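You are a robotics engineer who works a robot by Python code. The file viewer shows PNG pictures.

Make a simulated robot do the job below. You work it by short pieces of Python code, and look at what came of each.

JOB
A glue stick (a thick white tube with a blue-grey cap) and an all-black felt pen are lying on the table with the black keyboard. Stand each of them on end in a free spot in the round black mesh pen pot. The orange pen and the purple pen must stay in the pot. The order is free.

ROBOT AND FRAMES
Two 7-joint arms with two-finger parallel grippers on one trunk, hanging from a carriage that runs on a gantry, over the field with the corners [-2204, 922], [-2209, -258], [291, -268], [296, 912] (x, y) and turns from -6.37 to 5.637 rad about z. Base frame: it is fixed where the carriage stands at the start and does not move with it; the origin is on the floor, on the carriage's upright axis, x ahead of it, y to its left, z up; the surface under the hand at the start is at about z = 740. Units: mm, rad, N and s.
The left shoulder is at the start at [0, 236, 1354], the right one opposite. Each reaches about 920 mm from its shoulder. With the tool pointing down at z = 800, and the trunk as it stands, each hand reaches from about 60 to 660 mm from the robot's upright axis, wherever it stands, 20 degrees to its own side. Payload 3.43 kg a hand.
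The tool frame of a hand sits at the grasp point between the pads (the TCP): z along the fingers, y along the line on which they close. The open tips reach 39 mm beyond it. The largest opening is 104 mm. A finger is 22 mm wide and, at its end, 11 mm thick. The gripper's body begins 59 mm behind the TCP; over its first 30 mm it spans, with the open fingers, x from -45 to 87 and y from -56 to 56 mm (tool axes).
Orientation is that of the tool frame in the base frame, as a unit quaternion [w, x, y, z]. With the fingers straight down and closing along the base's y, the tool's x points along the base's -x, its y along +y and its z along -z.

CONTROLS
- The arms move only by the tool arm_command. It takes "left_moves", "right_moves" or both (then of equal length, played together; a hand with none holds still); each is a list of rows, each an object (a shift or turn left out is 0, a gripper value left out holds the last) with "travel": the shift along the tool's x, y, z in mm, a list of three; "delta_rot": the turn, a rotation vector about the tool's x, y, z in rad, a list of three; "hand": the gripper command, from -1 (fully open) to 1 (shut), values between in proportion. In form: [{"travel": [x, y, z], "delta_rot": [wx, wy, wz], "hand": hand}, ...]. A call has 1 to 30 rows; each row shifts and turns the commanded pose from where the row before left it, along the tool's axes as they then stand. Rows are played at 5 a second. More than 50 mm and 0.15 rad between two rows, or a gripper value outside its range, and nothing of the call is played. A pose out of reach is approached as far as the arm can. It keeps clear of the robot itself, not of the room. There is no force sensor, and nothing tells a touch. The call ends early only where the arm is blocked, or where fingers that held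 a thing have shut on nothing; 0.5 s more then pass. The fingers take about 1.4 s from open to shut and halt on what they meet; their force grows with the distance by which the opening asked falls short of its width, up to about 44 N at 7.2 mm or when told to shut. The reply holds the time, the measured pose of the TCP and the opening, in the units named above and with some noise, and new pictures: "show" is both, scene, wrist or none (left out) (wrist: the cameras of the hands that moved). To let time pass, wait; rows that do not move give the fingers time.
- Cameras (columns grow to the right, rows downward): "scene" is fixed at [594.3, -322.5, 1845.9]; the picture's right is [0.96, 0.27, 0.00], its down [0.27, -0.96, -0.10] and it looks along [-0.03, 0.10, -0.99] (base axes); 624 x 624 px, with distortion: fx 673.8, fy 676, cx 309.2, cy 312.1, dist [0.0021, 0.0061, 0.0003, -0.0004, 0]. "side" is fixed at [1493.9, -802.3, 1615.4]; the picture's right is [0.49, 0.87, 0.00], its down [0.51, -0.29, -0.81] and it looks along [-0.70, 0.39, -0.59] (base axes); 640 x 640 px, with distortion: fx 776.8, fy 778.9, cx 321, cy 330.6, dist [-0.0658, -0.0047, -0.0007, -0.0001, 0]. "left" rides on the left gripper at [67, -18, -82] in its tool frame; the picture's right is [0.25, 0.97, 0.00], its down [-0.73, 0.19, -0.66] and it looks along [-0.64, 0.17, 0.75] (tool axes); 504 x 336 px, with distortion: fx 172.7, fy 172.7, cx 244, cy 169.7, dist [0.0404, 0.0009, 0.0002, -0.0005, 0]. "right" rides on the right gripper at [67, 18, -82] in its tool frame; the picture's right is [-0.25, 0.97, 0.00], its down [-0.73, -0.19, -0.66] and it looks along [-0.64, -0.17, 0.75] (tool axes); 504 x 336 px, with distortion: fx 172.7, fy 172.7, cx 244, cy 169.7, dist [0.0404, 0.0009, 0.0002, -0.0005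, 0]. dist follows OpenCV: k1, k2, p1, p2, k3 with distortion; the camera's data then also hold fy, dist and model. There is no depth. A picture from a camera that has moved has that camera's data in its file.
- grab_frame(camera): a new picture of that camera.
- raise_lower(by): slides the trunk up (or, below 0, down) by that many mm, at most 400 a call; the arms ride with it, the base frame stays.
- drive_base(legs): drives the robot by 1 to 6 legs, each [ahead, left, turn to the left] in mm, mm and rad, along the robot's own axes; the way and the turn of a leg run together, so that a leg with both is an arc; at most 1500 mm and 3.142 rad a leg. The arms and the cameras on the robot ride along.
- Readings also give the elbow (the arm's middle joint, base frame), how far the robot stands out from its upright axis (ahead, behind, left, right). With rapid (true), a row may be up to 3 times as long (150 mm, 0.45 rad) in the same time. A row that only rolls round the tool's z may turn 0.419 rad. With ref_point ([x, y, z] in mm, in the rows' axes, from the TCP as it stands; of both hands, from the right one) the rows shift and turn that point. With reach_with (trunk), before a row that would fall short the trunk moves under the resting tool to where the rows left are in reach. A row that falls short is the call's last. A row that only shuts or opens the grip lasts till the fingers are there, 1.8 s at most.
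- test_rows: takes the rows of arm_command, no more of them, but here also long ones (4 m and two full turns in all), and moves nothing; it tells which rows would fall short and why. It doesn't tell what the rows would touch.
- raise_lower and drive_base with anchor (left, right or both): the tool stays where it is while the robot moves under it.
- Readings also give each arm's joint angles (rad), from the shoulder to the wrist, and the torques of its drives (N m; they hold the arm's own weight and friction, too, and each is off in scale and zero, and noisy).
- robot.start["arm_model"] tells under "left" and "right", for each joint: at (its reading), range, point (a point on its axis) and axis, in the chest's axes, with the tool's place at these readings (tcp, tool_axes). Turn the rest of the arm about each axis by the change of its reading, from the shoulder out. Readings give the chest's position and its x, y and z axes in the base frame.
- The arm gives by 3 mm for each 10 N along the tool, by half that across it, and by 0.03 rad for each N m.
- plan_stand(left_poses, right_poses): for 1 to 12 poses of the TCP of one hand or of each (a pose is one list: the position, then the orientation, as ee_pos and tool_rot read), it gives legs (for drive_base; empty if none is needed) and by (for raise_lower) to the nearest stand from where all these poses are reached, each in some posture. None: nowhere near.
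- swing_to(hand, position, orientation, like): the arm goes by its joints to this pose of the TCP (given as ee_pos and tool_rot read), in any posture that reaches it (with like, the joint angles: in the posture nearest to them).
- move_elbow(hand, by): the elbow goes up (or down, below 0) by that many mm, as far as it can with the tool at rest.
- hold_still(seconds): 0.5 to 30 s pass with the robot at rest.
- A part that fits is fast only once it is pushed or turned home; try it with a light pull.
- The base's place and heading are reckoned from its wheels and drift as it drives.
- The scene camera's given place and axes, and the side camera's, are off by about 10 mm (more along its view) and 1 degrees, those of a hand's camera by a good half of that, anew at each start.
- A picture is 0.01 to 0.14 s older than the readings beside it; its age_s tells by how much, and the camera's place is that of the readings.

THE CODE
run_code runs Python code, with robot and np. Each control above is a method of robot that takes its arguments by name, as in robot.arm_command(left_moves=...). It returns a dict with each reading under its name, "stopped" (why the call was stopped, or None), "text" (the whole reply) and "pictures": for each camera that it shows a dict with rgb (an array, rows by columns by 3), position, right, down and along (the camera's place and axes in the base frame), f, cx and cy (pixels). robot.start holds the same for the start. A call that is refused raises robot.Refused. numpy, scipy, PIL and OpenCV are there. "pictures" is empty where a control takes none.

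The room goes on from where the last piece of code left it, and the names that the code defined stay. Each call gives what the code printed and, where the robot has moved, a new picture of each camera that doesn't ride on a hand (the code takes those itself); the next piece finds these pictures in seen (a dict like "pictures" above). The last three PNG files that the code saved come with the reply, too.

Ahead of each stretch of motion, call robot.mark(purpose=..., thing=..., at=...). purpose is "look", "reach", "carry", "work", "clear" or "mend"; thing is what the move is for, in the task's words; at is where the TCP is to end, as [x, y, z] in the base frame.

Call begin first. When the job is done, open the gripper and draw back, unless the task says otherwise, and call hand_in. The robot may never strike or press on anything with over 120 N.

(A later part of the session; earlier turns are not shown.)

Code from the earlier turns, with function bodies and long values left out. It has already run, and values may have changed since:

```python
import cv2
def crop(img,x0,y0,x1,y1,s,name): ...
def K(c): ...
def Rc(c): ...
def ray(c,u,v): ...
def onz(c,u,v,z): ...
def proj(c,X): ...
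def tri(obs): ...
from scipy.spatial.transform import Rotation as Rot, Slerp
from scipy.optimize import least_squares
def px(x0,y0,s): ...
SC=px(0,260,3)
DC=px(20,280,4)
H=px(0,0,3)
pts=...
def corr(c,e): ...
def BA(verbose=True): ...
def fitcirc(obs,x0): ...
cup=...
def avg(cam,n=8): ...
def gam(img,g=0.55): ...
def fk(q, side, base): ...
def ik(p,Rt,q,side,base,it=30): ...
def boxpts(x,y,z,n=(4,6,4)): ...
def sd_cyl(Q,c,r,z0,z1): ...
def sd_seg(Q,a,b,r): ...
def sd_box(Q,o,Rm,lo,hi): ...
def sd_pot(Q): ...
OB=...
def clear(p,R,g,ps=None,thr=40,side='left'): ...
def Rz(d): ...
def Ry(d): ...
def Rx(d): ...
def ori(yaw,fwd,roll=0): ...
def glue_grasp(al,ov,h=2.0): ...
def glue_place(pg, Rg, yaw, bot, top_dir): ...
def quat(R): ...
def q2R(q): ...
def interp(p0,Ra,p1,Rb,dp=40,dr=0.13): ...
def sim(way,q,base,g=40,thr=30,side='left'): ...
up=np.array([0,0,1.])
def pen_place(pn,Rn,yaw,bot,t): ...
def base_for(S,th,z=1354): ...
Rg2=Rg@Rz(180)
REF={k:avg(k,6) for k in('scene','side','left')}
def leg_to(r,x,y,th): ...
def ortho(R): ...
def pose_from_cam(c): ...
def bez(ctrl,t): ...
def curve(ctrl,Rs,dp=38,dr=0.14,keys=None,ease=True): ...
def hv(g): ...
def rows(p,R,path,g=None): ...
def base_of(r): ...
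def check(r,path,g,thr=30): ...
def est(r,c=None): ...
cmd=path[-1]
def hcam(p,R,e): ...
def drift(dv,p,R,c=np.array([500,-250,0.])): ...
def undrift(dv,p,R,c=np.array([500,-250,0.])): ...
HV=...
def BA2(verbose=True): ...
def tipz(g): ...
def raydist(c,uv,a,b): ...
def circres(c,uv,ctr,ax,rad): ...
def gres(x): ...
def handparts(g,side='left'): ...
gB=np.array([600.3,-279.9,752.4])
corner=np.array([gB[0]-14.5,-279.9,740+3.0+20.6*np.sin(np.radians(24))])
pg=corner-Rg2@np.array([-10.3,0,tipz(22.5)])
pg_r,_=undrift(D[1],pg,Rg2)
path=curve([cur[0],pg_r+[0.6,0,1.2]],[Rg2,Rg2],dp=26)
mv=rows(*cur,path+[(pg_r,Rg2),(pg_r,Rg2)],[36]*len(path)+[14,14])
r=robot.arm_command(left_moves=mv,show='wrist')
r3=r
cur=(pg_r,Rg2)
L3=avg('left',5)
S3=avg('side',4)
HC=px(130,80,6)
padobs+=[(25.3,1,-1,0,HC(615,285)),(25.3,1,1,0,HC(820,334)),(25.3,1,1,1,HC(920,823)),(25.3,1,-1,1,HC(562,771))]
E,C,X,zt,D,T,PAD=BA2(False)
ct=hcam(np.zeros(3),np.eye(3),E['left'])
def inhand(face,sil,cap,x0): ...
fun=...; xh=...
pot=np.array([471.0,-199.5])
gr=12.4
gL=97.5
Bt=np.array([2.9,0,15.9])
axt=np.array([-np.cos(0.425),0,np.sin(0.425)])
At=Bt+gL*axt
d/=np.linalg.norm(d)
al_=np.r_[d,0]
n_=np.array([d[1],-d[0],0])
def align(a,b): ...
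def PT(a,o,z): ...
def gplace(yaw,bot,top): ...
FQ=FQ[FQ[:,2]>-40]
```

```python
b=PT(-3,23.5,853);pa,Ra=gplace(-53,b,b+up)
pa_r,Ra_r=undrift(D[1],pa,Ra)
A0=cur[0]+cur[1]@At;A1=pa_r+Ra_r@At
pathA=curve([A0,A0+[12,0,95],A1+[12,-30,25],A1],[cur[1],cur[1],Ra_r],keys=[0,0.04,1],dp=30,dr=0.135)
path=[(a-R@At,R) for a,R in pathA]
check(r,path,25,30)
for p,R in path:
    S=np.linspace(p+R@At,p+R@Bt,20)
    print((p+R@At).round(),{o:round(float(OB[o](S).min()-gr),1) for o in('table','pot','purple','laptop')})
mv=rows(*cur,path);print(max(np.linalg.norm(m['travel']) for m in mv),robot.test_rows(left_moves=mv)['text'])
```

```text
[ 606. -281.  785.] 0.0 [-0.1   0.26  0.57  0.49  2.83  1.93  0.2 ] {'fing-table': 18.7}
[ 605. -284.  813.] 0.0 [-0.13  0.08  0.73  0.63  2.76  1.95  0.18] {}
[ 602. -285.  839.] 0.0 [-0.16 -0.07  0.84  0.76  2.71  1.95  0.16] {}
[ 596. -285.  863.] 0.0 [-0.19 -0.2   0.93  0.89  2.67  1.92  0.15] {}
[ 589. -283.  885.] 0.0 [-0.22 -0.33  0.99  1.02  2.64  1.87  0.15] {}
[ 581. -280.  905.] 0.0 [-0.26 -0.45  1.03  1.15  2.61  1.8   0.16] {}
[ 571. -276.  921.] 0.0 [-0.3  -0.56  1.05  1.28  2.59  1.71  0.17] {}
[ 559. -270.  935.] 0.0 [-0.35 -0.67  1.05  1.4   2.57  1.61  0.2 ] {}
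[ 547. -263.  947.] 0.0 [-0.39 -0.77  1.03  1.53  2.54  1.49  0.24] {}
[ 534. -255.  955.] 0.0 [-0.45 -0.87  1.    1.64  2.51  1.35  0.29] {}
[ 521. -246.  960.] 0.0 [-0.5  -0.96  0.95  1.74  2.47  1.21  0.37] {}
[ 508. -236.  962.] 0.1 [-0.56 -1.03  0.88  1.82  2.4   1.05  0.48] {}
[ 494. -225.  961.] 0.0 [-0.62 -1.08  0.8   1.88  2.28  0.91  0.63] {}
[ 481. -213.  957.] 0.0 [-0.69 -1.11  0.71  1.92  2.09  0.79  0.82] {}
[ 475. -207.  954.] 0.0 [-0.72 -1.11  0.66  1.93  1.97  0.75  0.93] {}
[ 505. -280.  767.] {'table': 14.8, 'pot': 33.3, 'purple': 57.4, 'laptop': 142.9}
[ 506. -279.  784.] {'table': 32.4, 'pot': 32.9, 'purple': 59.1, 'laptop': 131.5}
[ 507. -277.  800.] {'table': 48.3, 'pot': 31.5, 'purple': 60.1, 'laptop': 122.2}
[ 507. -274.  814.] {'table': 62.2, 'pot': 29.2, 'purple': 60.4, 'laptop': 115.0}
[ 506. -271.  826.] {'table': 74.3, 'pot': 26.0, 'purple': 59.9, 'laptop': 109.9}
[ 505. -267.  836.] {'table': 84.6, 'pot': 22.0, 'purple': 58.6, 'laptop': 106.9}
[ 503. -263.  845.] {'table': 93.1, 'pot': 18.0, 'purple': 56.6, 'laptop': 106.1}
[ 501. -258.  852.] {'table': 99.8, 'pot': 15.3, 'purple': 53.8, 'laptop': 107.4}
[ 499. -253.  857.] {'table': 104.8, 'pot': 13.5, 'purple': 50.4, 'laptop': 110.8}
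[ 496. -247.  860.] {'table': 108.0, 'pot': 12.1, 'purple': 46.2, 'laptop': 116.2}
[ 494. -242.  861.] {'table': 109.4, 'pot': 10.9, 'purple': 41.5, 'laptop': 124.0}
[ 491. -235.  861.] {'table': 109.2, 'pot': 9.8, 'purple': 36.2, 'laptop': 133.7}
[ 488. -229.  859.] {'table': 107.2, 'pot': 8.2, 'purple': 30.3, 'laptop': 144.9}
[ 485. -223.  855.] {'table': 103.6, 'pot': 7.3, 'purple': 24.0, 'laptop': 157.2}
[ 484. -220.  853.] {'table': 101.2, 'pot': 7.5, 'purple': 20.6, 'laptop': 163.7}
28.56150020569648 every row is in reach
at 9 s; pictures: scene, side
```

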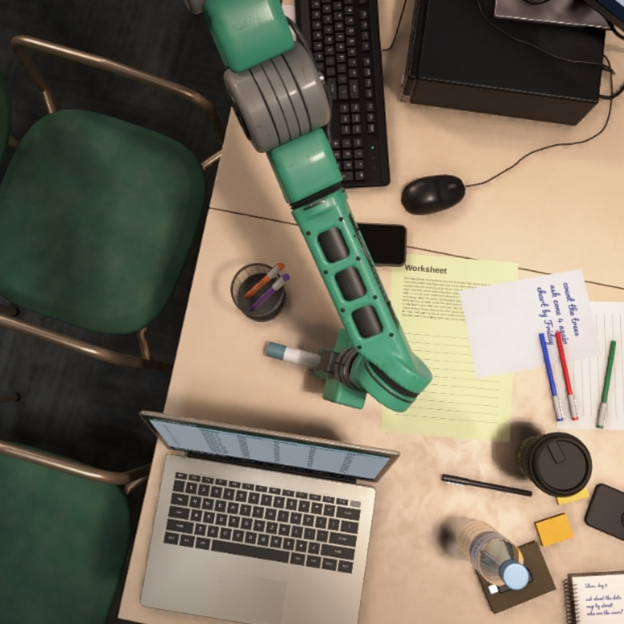

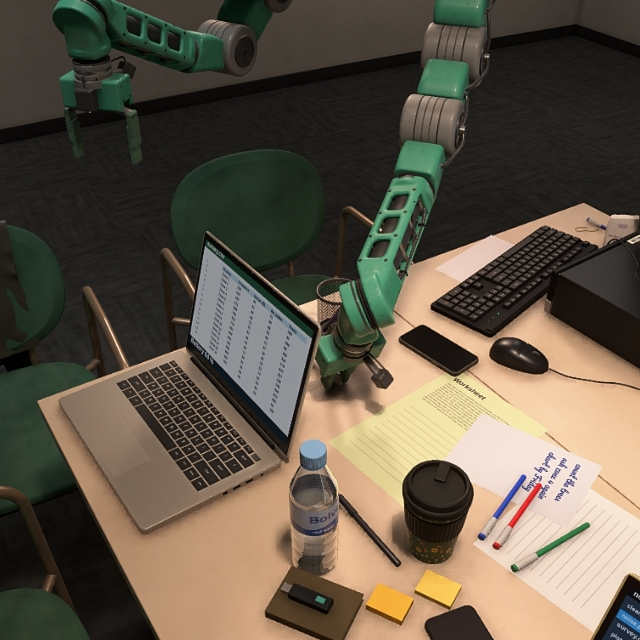

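```python
pathA=curve([A0,A0+[15,0,110],A1+[14,-30,40],A1],[cur[1],cur[1],Ra_r],keys=[0,0.04,1],dp=30,dr=0.135)
path=[(a-R@At,R) for a,R in pathA]
robot.mark(purpose='carry',thing='glue stick',at=(pa_r-[0,0,100]).round(1).tolist())
r=robot.arm_command(left_moves=rows(*cur,path),show='wrist');print(r['text']);r4=r;cur=path[-1]
L4=avg('left',6);crop(gam(L4['rgb'],0.7),130,80,350,250,6,'a.png')
S4=avg('side',6);crop(gam(S4['rgb'],0.7),280,210,400,360,8,'b.png')
T4=avg('scene',6);crop(gam(T4['rgb'],0.7),210,240,320,340,10,'c.png')
print(cur,est(r,L4))
```

```text
time_s: 10.4
left_ee_pos: [581.4, -278.7, 919.0]
left_tool_rot: [0.108, 0.977, -0.169, 0.08]
left_finger_gap: 13.9
left_joint angles: [-0.267, -0.461, 1.014, 1.218, 2.585, 1.819, 0.136]
left_joint torques: [0.47, 12.45, 16.15, 10.41, 0.07, 0.1, 0.13]
left_elbow: [367.9, 98.3, 1086.9]
right_ee_pos: [174.0, -507.1, 1091.3]
right_tool_rot: [0.0, 0.381, 0.925, 0.0]
right_finger_gap: 103.9
right_joint angles: [0.309, -0.976, 1.672, 1.367, 1.838, 2.869, 1.527]
right_joint torques: [-0.3, 7.08, 19.52, 9.84, 0.05, -0.16, 0.09]
right_elbow: [9.1, -199.0, 1160.1]
left joints allow a turn about the tool's z of: [3.142, -2.793]
trunk travel left (down, up): [-364.0, 276.0]
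robot x, y, heading: [175.7, -29.4, -0.781]
stands out: [514.0, 213.0, 324.0, 408.0]
chest position: [177.9, -31.5, 1349.4]
chest axes: [[0.7112, -0.703, 0.0002], [0.703, 0.7112, 0.0], [-0.0001, 0.0002, 1.0]]
stopped in row 7 (left hand): the held thing left the tool; the commanded pose is now the measured one
(array([ 474.558, -207.295,  954.414]), array([[ 0.249, -0.798,  0.549],
       [-0.329, -0.603, -0.727],
       [ 0.911,  0.   , -0.412]])) (array([ 580.861, -279.477,  920.074]), array([[ 0.931, -0.345,  0.119],
       [-0.311, -0.92 , -0.237],
       [ 0.191,  0.184, -0.964]]))
at 11 s; pictures: scene, side, a.png, b.png, c.png
```

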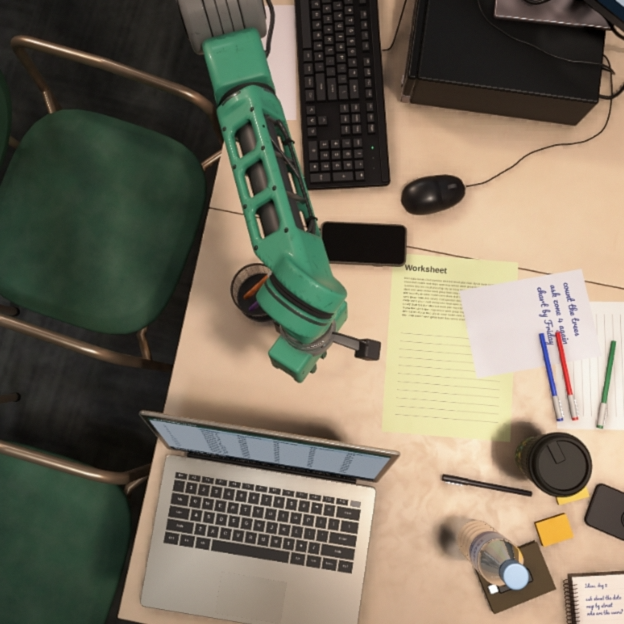

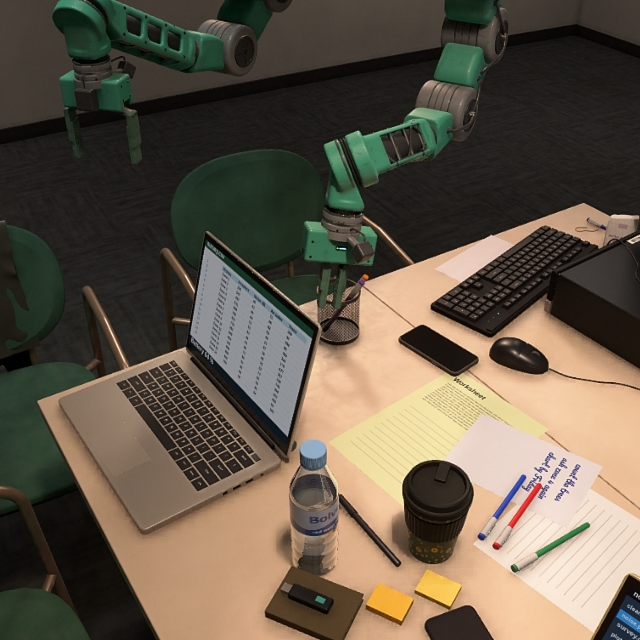

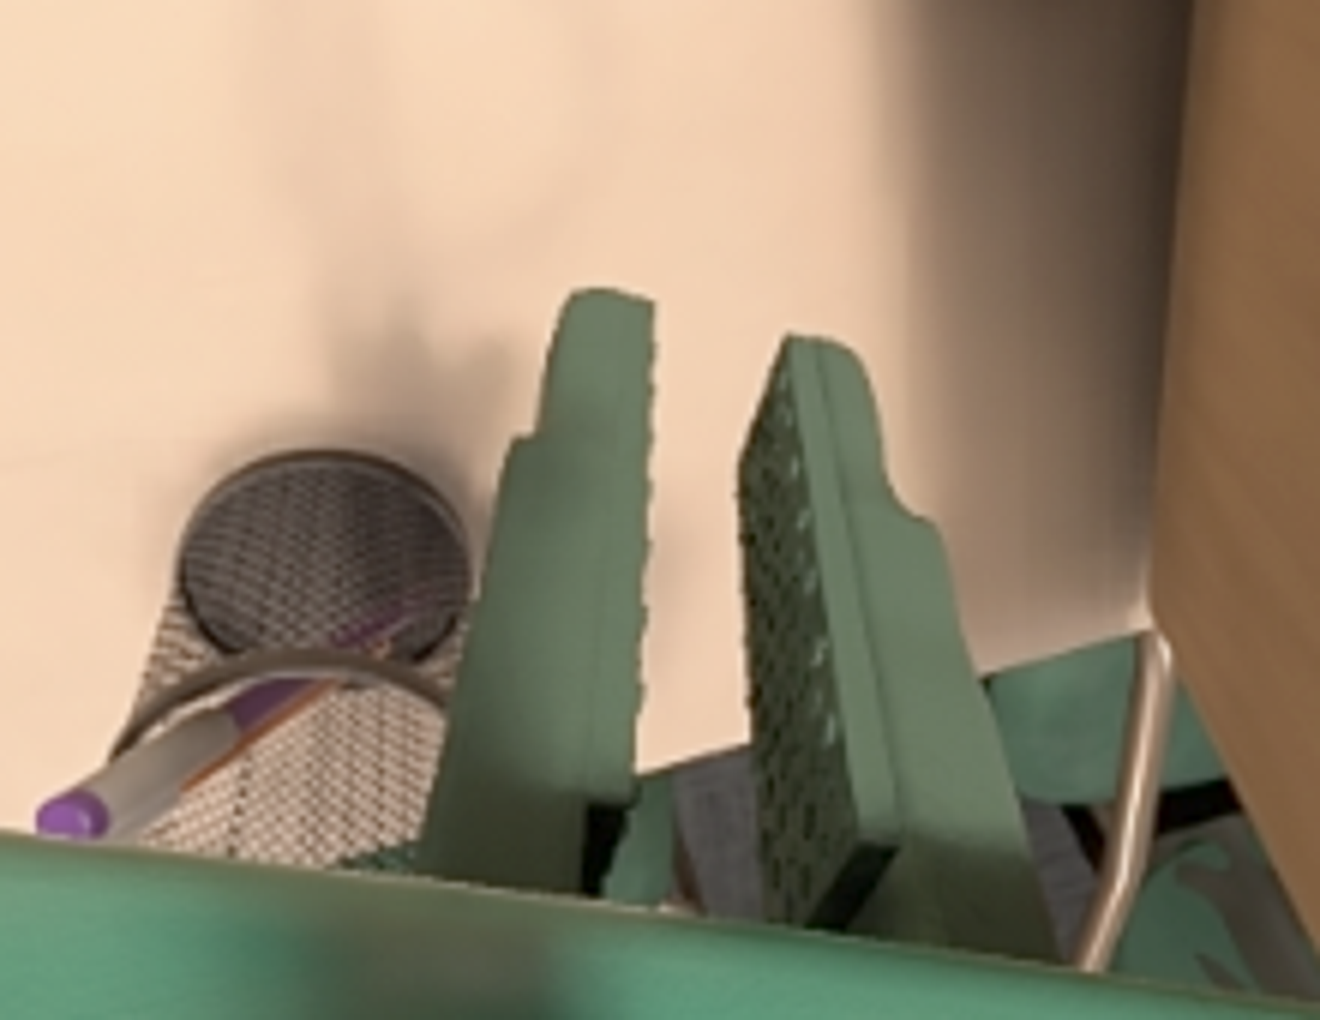

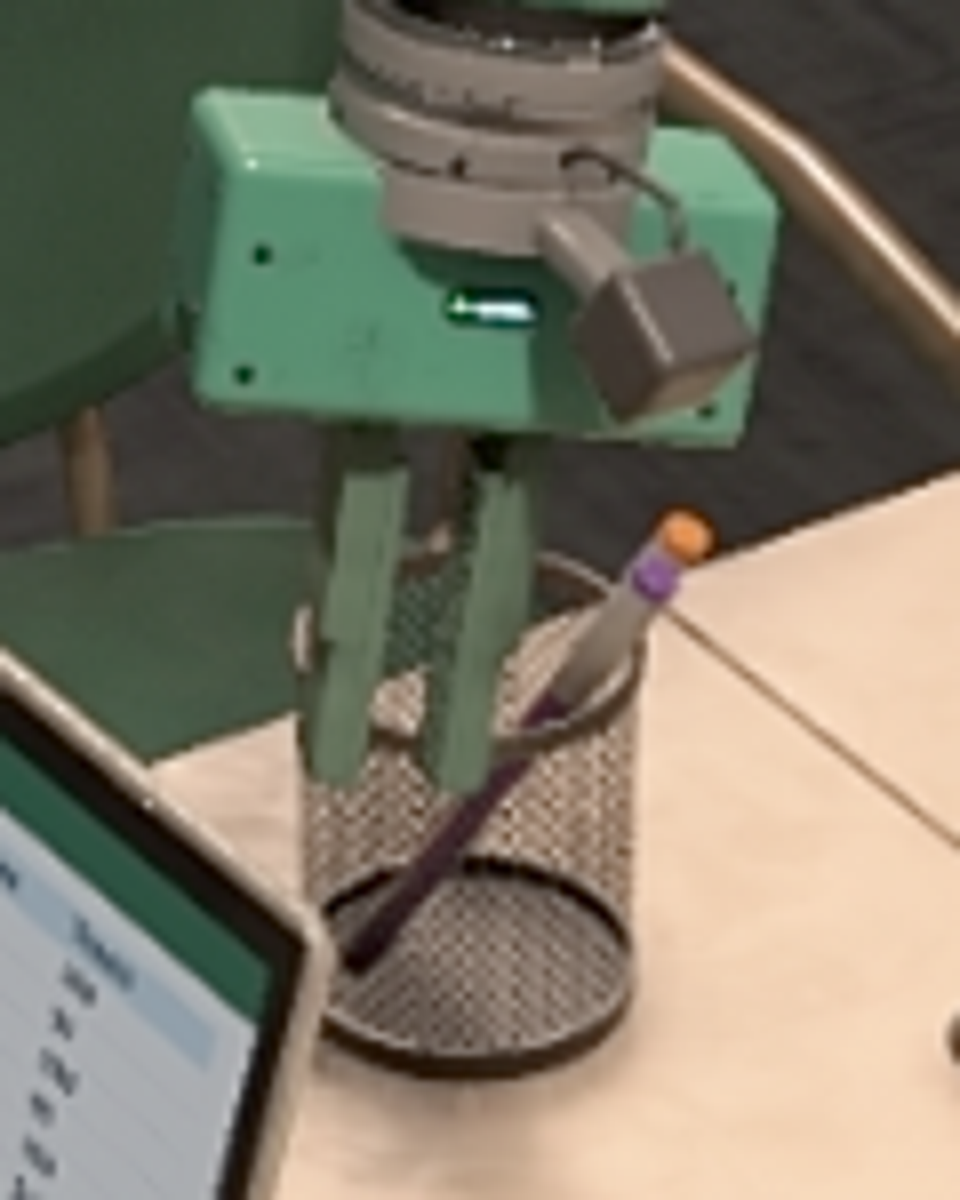

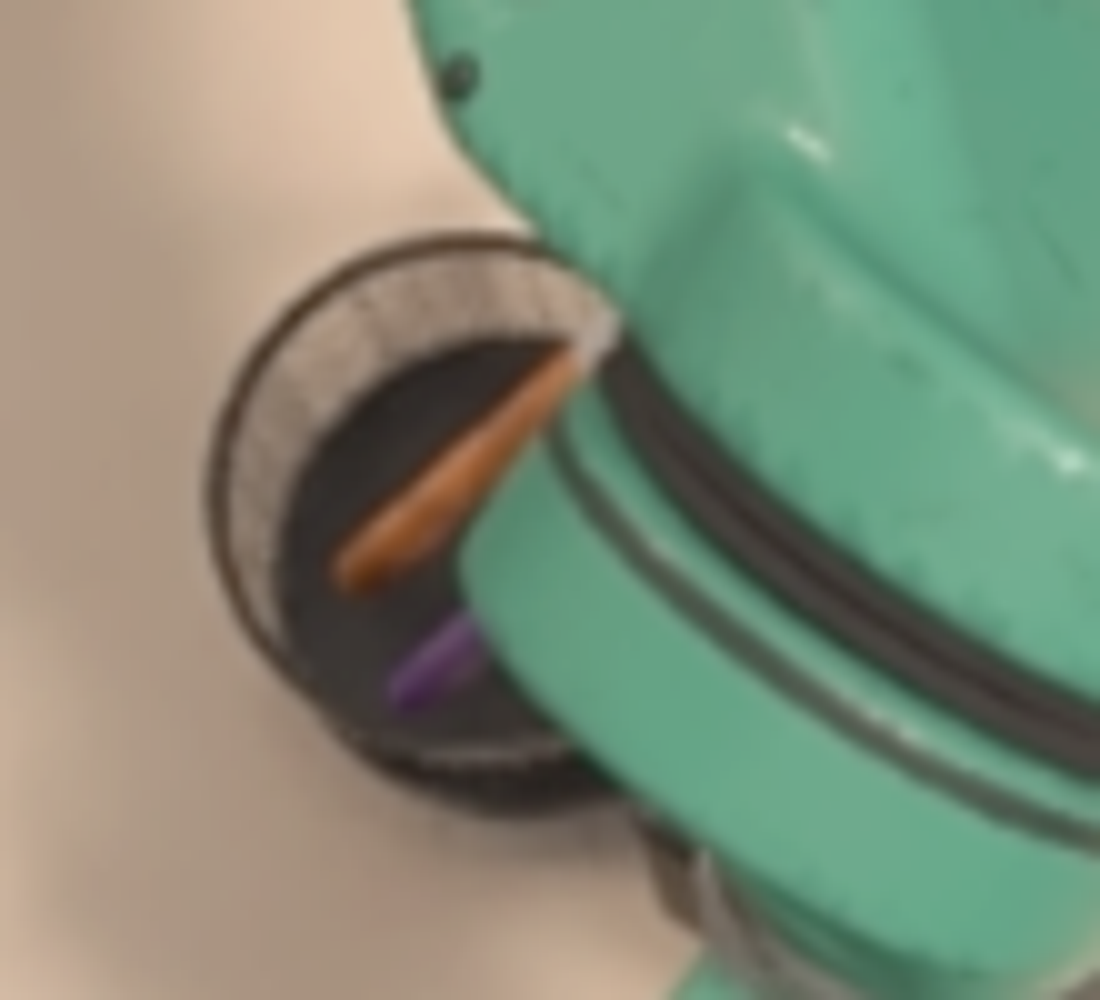

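```python
crop(gam(L4['rgb'],0.6),0,0,504,336,3,'a.png')
R4=avg('right',4);crop(gam(R4['rgb'],0.6),0,0,504,336,3,'b.png')
a=np.hstack([gam(S4['rgb'],0.6)[410:490,260:340],gam(REF['side']['rgb'],0.6)[410:490,260:340]])
b_=np.hstack([gam(T4['rgb'],0.6)[430:510,340:420],gam(REF['scene']['rgb'],0.6)[430:510,340:420]])
crop(np.vstack([a,b_]),0,0,160,160,8,'c.png')
```

```text
at 11 s; pictures: a.png, b.png, c.png
```

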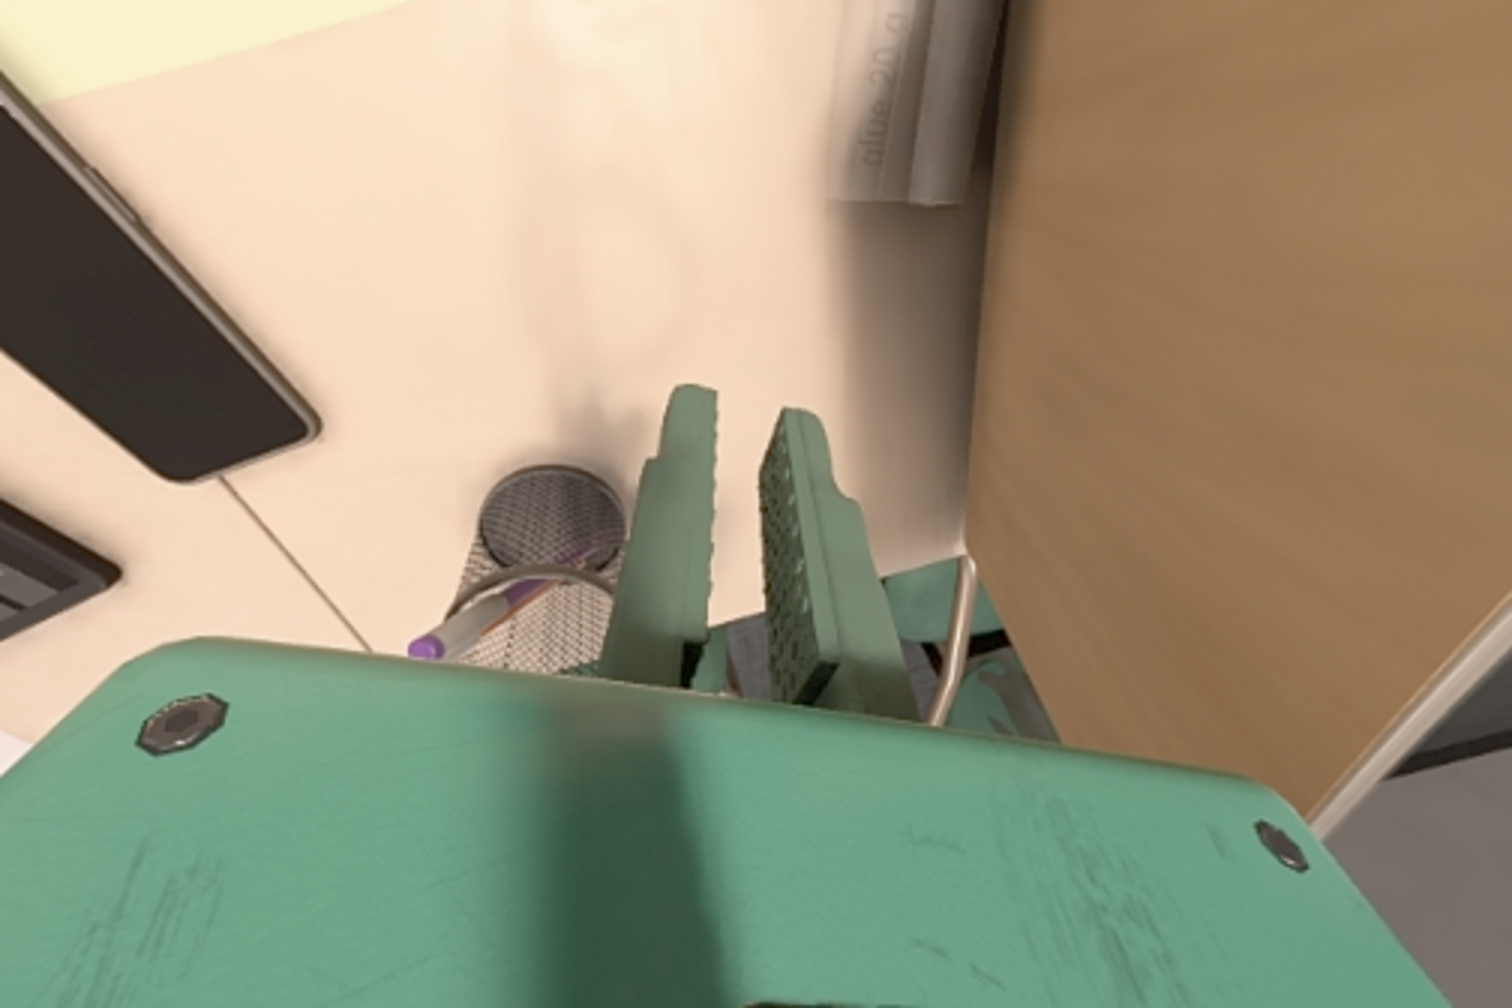

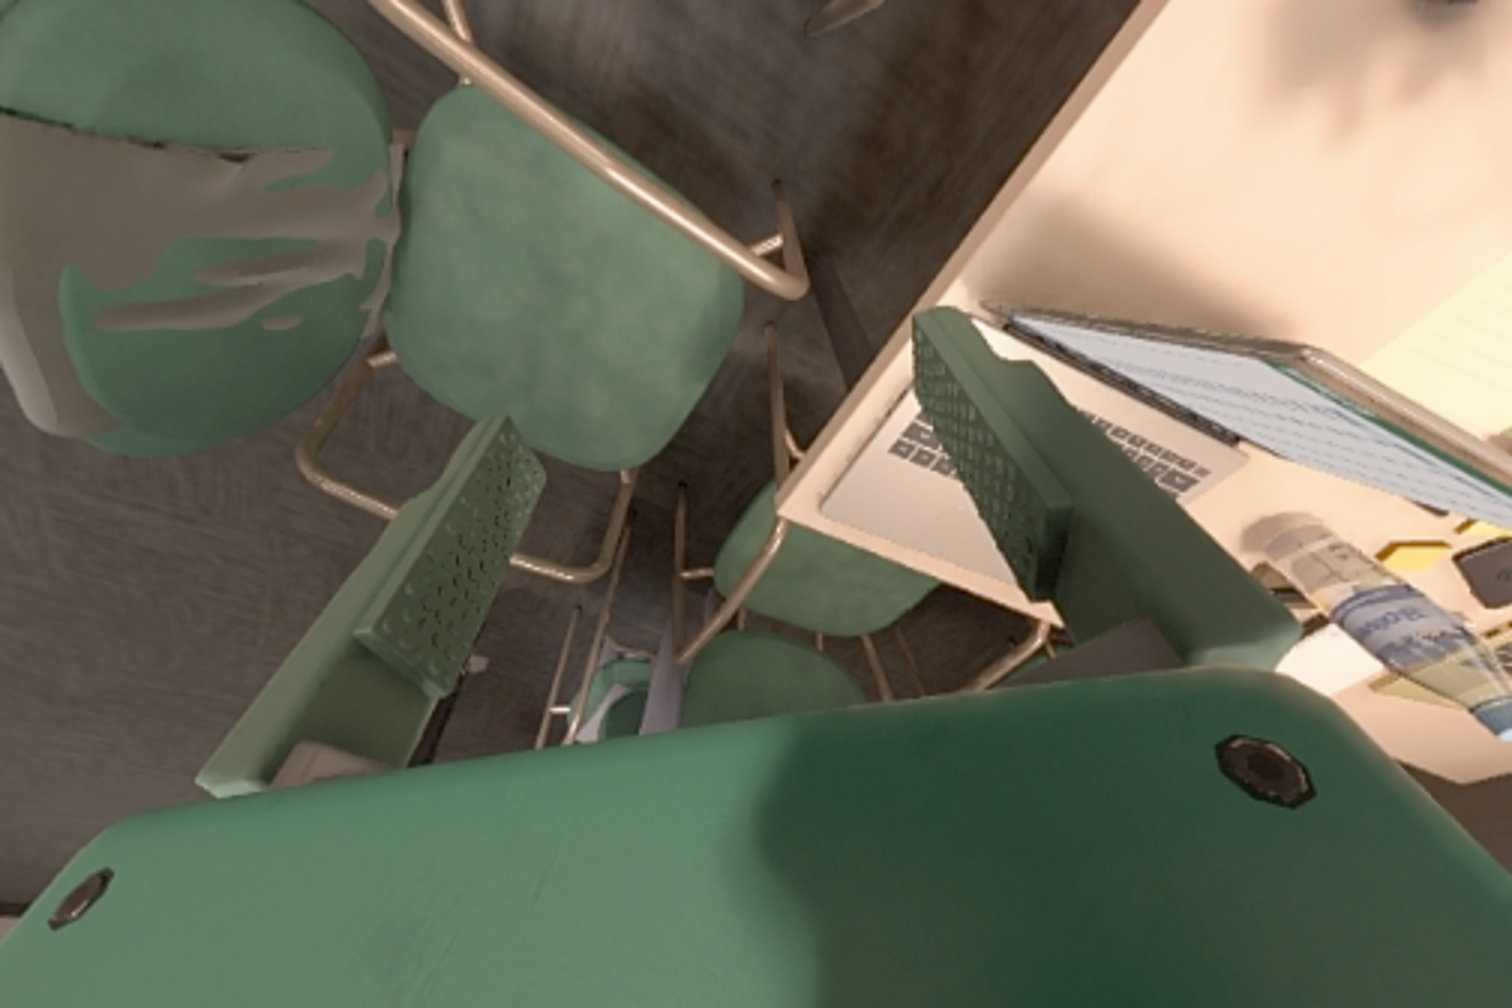

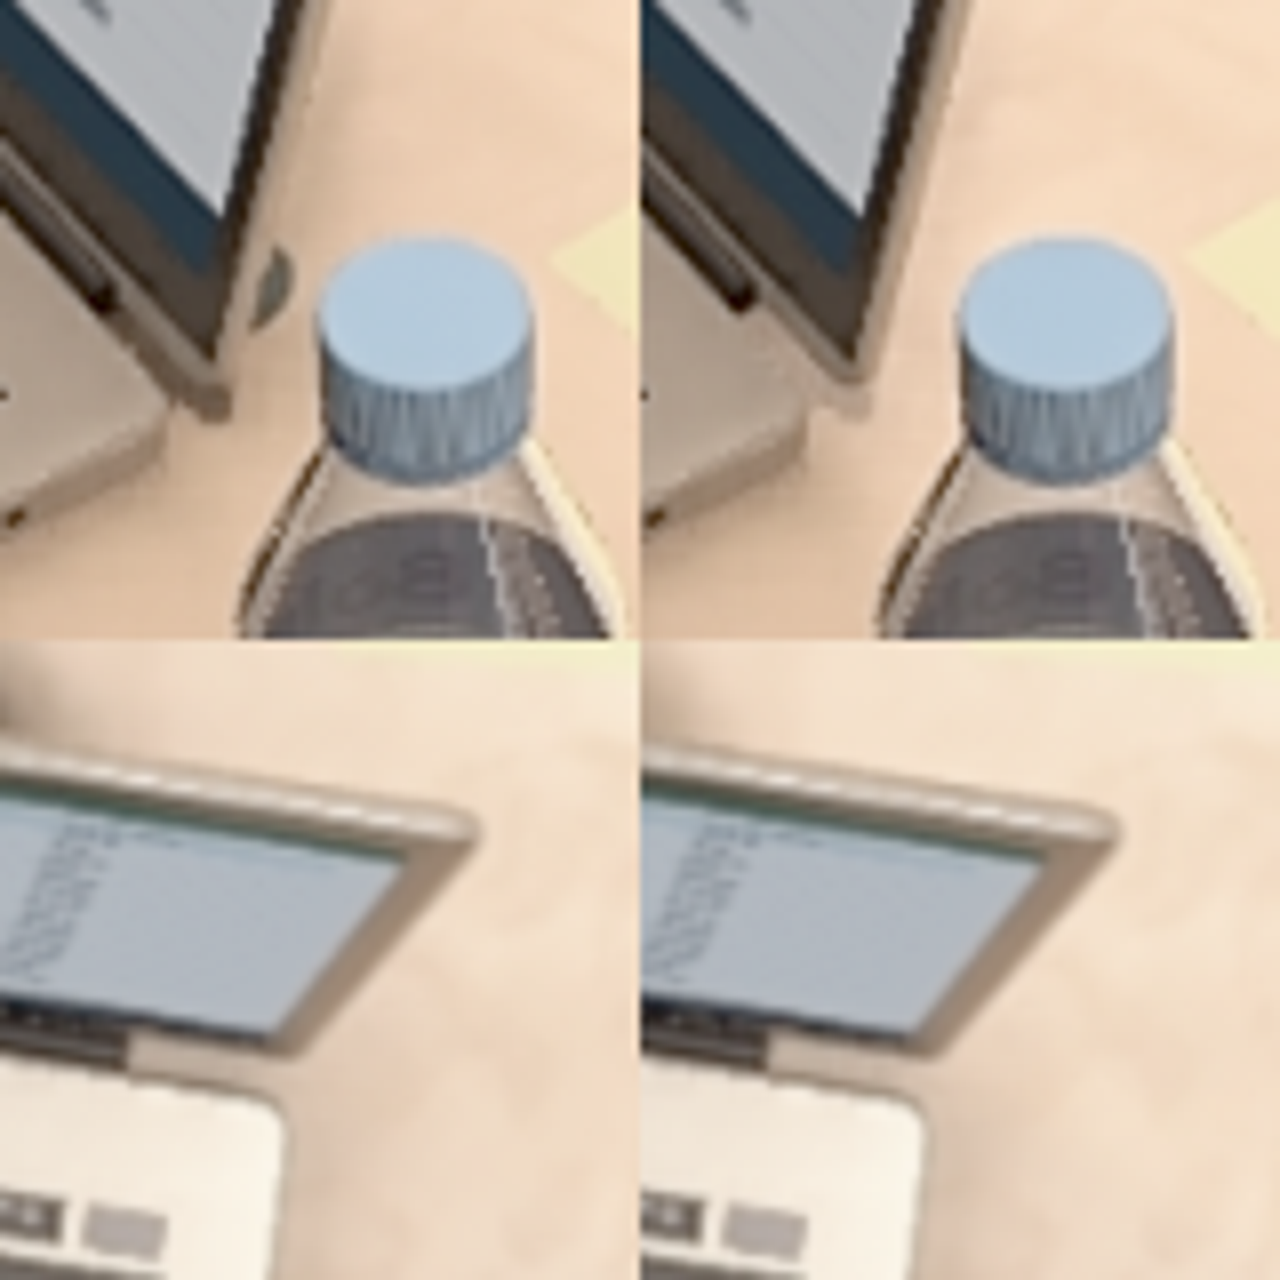

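```python
La=avg('left',1);L4=avg('left',4);Lb=avg('left',1)
print(np.abs(cv2.GaussianBlur(La['rgb'].astype(float)-Lb['rgb'],(0,0),1.5)).max())
crop(gam(Lb['rgb'],0.6),0,0,504,336,3,'a.png')
S4=avg('side',3);T4=avg('scene',3)
crop(gam(S4['rgb'],0.6),260,380,360,490,8,'b.png')
```

```text
1.5557544835691859
at 11 s; pictures: a.png, b.png
```

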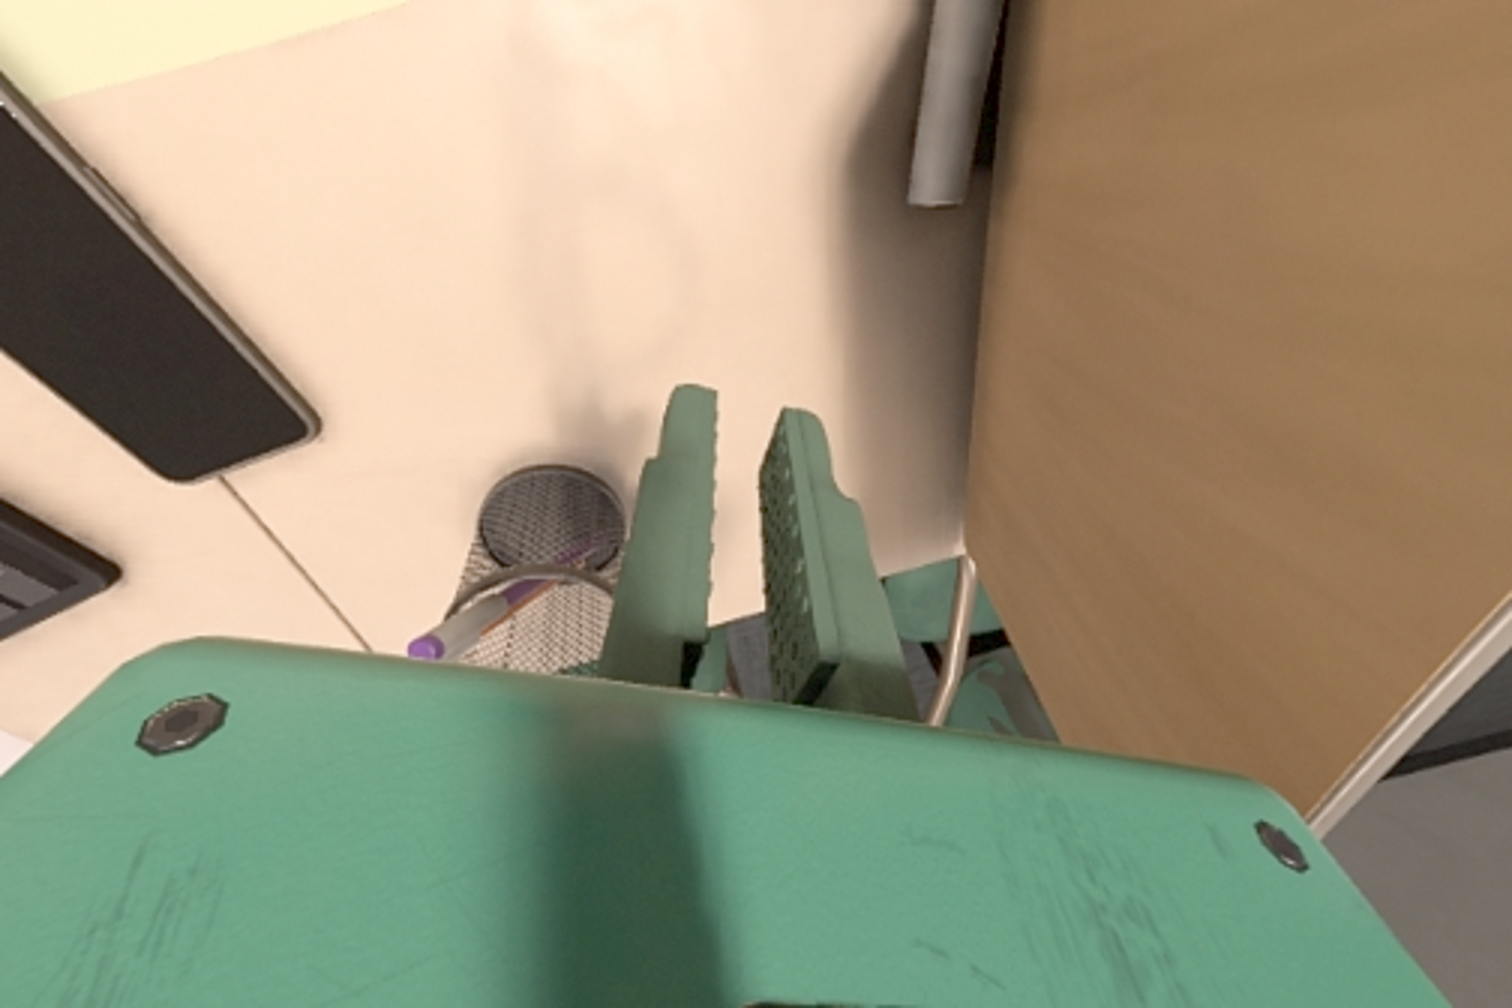

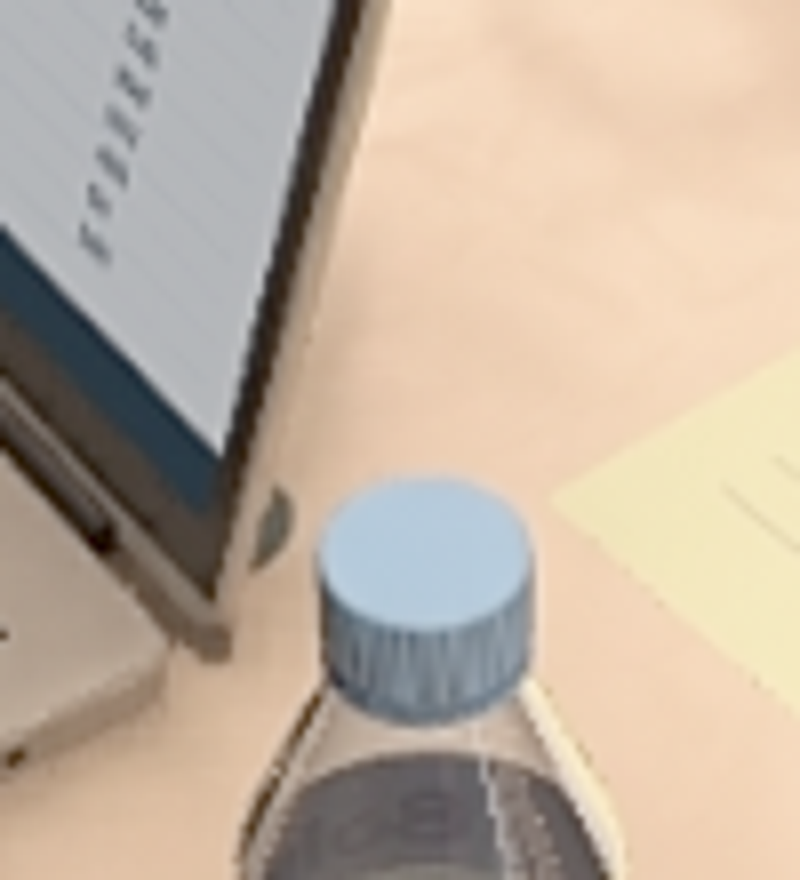

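```python
HV['L4']=(1,*est(r4,L4));print(HV['L4'],pose_from_cam(L4),est(r4),fk(r4['left_joint angles'],'left',base_of(r4))[:2])
pts['purple']['L4']=HC(68,817)
padobs+=[(13.9,1,-1,0,HC(655,301)),(13.9,1,1,0,HC(788,335)),(13.9,-1,1,0,HC(738,468)),(13.9,1,1,1,HC(863,843)),(13.9,1,-1,1,HC(630,807))]
E,C,X,zt,D,T,PAD=BA2(False)
DF=px(260,380,8)
def gres(x):
    B=np.array([x[0],x[1],752.2]);ax=np.array([np.cos(x[2]),np.sin(x[2]),0]);A=B+ax*97.5;r=[]
    for p in [(908,198),(918,110),(932,5),(965,198),(982,100),(1002,5)]: r.append(raydist(C['L4'],H(*p),A,B)-12.3)
    for p in [(935,209)]: r.append(0.2*circres(C['L4'],H(*p),B,ax,12.3))
    for p in [(275,487),(293,515),(280,552),(252,570)]: r.append(0.5*circres(C['side'],DF(*p),A,ax,12.3))
    return r
s=least_squares(gres,[600,-420,0.1]);print(s.x,s.fun.round(1))
print(onz(C['L4'],*H(936,204),752.2))
print([onz(C['L4'],*H(*p),746) for p in [(968,553),(980,350),(992,180),(1008,10)]])
print(X['lapA'],X['lapB'],tri([(C['scene'],*SC(1130,664)),(C['side'],*DC(1070,715))]))
print([onz(C['L4'],*H(*p),975) for p in [(1310,812),(1500,600),(1326,835),(1510,640)]])
```

```text
(1, array([ 581.175, -279.58 ,  920.134]), array([[ 0.931, -0.345,  0.119],
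       [-0.311, -0.921, -0.237],
       [ 0.191,  0.184, -0.964]])) (array([ 580.951, -280.459,  921.268]), array([[ 0.932, -0.343,  0.118],
       [-0.309, -0.921, -0.236],
       [ 0.189,  0.183, -0.965]])) (array([ 581.4, -278.7,  919. ]), array([[ 0.93 , -0.347,  0.12 ],
       [-0.313, -0.92 , -0.238],
       [ 0.193,  0.184, -0.964]])) (array([ 580.207, -279.026,  917.906]), array([[ 0.931, -0.345,  0.119],
       [-0.311, -0.921, -0.235],
       [ 0.191,  0.182, -0.965]]))
table 740.1366078333822 +- 1.1843191953162844 pad [ 10.275  38.49  -30.659   0.186   1.001] cost 67.1490557485482 drift [array([0., 0., 0.]), array([-0.52 ,  0.332, -0.001])]
[ 606.32  -419.665   -0.05 ] [ 0.3  0.7  0.5  0.6  0.3  1.2 -0.4 -0.5  0.2  1.1  0.6]
[ 609.092 -420.459  752.2  ]
[array([ 371.467, -481.851,  746.   ]), array([ 530.299, -462.807,  746.   ]), array([ 614.577, -452.624,  746.   ]), array([ 673.397, -446.558,  746.   ])]
[ 384.591 -409.28   976.952] [ 719.21  -375.314  976.217] (array([ 727.117, -440.015,  752.293]), [0.0, 0.0])
[array([ 485.3, -405.3,  975. ]), array([ 561.327, -396.968,  975.   ]), array([ 464.409, -422.138,  975.   ]), array([ 546.782, -411.143,  975.   ])]
at 11 s; pictures: none, as the robot has not moved
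```

```python
hinge=tri([(C['scene'],*SC(1130,664)),(C['side'],*DC(1070,715))])
u=X['lapA']-X['lapB'];Lw=np.linalg.norm(u);u/=Lw;v=hinge[0]-X['lapB'];v-=u*(u@v);Lh=np.linalg.norm(v)+6;v/=np.linalg.norm(v)
LR=np.c_[u,v,np.cross(u,v)];print(LR)
OB['bottle']=lambda Q:np.minimum(sd_cyl(Q,X['bcap'][:2],33,739,905),sd_cyl(Q,X['bcap'][:2],20,739,953))
cupc=fitcirc(cup,[960,-340,855,45])[0];print(cupc)
OB['cup']=lambda Q:sd_cyl(Q,cupc[:2],46,739,868);OB['table']=lambda Q:Q[:,2]-740
sB=np.array([606.5,-419.7,752.3]);sA=np.array([704.5,-424.5,752.3]);print(OB['laptop'](np.array([sA,sB])))
def endgrasp(sB,sA,lam,depth,xo=0):
    ax=(sA-sB)/np.linalg.norm(sA-sB);yaw=np.degrees(np.arctan2(ax[1],ax[0]))
    R=ori(yaw-90,lam)
    return (sA+sB)/2-R@np.array([xo,0,tipz(97)-depth]),R
for lam in(36,40,45,50):
    for dep,xo in((5,0),(5,2),(6,3)):
        p,R=endgrasp(sB,sA,lam,dep,xo);print(lam,dep,xo,clear(p,R,104))
pe,Re=endgrasp(sB,sA,40,5.5,2)
bA=base_of(r4);qc=np.array(r4['left_joint angles'])
for q_ in([-0.1,0.2,0.7,0.5,1.0,-0.8,-1.2],[-0.1,0.2,0.7,0.5,2.8,0.9,1.5],[-0.1,0.2,0.7,0.5,-2.6,0.9,1.5]):
    print(ik(pe,Re,q_,'left',bA,100))
```

```text
[[-0.995  0.026  0.098]
 [-0.101 -0.278 -0.955]
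 [ 0.002 -0.96   0.279]]
[ 967.074 -338.066  854.953   46.048]
[13.025 27.172]
36 5 0 {'fing-table': 0.9, 'fing-laptop': -1.0, 'box-laptop': 6.9, 'flange-laptop': 34.3}
36 5 2 {'fing-table': 2.1, 'fing-laptop': -2.9, 'box-laptop': 5.0, 'flange-laptop': 32.5}
36 6 3 {'fing-table': 1.9, 'fing-laptop': -3.8, 'box-laptop': 3.7, 'flange-laptop': 31.2}
40 5 0 {'fing-table': 0.6, 'fing-laptop': -1.2, 'box-laptop': 14.1, 'cam-table': 38.0}
40 5 2 {'fing-table': 1.9, 'fing-laptop': -3.0, 'box-laptop': 12.3, 'cam-table': 39.3}
40 6 3 {'fing-table': 1.8, 'fing-laptop': -3.8, 'box-laptop': 11.0, 'cam-table': 39.2}
45 5 0 {'fing-table': 0.3, 'fing-laptop': -1.3, 'box-laptop': 23.1, 'cam-table': 26.2}
45 5 2 {'fing-table': 1.7, 'fing-laptop': -3.0, 'box-laptop': 21.4, 'cam-table': 27.6}
45 6 3 {'fing-table': 1.7, 'fing-laptop': -3.8, 'box-laptop': 20.0, 'cam-table': 27.6}
50 5 0 {'fing-table': 0.1, 'fing-laptop': -1.3, 'box-laptop': 32.1, 'cam-table': 14.2}
50 5 2 {'fing-table': 1.6, 'fing-laptop': -2.9, 'box-laptop': 30.4, 'cam-table': 15.7}
50 6 3 {'fing-table': 1.7, 'fing-laptop': -3.7, 'box-laptop': 29.1, 'cam-table': 15.8}
(array([-0.119,  0.177,  0.683,  0.342,  0.897, -0.882, -0.879]), np.float64(0.002349393144050398), np.float64(4.0565981619480194e-06))
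(array([-0.286,  0.43 , -0.28 ,  1.385,  2.862,  1.197,  2.324]), np.float64(41.06273967009552), np.float64(0.3207744429664234))
(array([-0.119,  0.178,  0.656,  0.379, -2.718,  0.892,  1.806]), np.float64(0.0010013615441776243), np.float64(1.7579199885165376e-06))
at 11 s; pictures: none, as the robot has not moved
```

```python
pe,Re=endgrasp(sB,sA,42,4,0)
ppre=pe-50*Re[:,2]
qt,_,_=ik(ppre,Re,[-0.1,0.0,0.8,0.6,0.9,-0.88,-0.88],'left',bA,100);print(qt,ppre)
for t in np.linspace(0,1,16):
    q=qc+(qt-qc)*t;p,R,ps,_=fk(q,'left',bA);print(p.round(),R[:,2].round(2),clear(p,R,104,ps,60))
```

```text
[-0.061 -0.086  0.838  0.59   0.93  -1.036 -0.805] [ 658.229 -366.383  814.254]
[ 580. -279.  918.] [ 0.12 -0.23 -0.96] {'fing-laptop': 51.8}
[ 635. -280.  918.] [ 0.34 -0.23 -0.91] {'fing-laptop': 50.9, 'box-laptop': 56.3}
[ 685. -281.  928.] [ 0.53 -0.23 -0.82] {'fing-laptop': 47.9, 'box-laptop': 52.1}
[ 726. -286.  945.] [ 0.69 -0.24 -0.69] {'fing-laptop': 42.5, 'box-laptop': 48.1}
[ 757. -295.  966.] [ 0.8  -0.28 -0.54] {'fing-laptop': 37.4, 'box-laptop': 44.0}
[ 779. -309.  987.] [ 0.86 -0.34 -0.39] {'fing-laptop': 36.7, 'box-laptop': 39.3}
[ 789. -327. 1006.] [ 0.87 -0.42 -0.25] {'fing-laptop': 36.8, 'box-laptop': 34.1}
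[ 790. -348. 1019.] [ 0.84 -0.52 -0.15] {'fing-laptop': 36.7, 'box-laptop': 28.9}
[ 783. -372. 1023.] [ 0.77 -0.63 -0.08] {'fing-laptop': 33.3, 'box-laptop': 23.3, 'cam-laptop': 42.2}
[ 769. -394. 1017.] [ 0.67 -0.74 -0.06] {'fing-laptop': 29.8, 'box-laptop': 15.4, 'cam-laptop': 15.1, 'flange-laptop': 48.7}
[ 751. -412. 1000.] [ 0.55 -0.83 -0.09] {'fing-laptop': 25.9, 'box-laptop': 5.1, 'cam-laptop': -14.6, 'flange-laptop': 36.5}
[ 730. -424.  973.] [ 0.42 -0.89 -0.17] {'fing-laptop': 21.4, 'box-laptop': -2.3, 'cam-laptop': 2.1, 'flange-laptop': 27.0}
[ 708. -426.  938.] [ 0.29 -0.91 -0.29] {'fing-laptop': 2.9, 'box-laptop': -3.1, 'cam-laptop': 30.2, 'flange-laptop': 25.0}
[ 688. -418.  898.] [ 0.17 -0.88 -0.44] {'fing-laptop': -3.9, 'box-laptop': -3.6, 'flange-laptop': 34.3}
[ 671. -398.  855.] [ 0.06 -0.8  -0.59] {'fing-laptop': -3.9, 'box-laptop': 13.3, 'flange-laptop': 50.5}
[ 658. -366.  814.] [-0.03 -0.67 -0.74] {'fing-table': 38.4, 'fing-laptop': 20.6, 'box-laptop': 39.5}
at 11 s; pictures: none, as the robot has not moved
```

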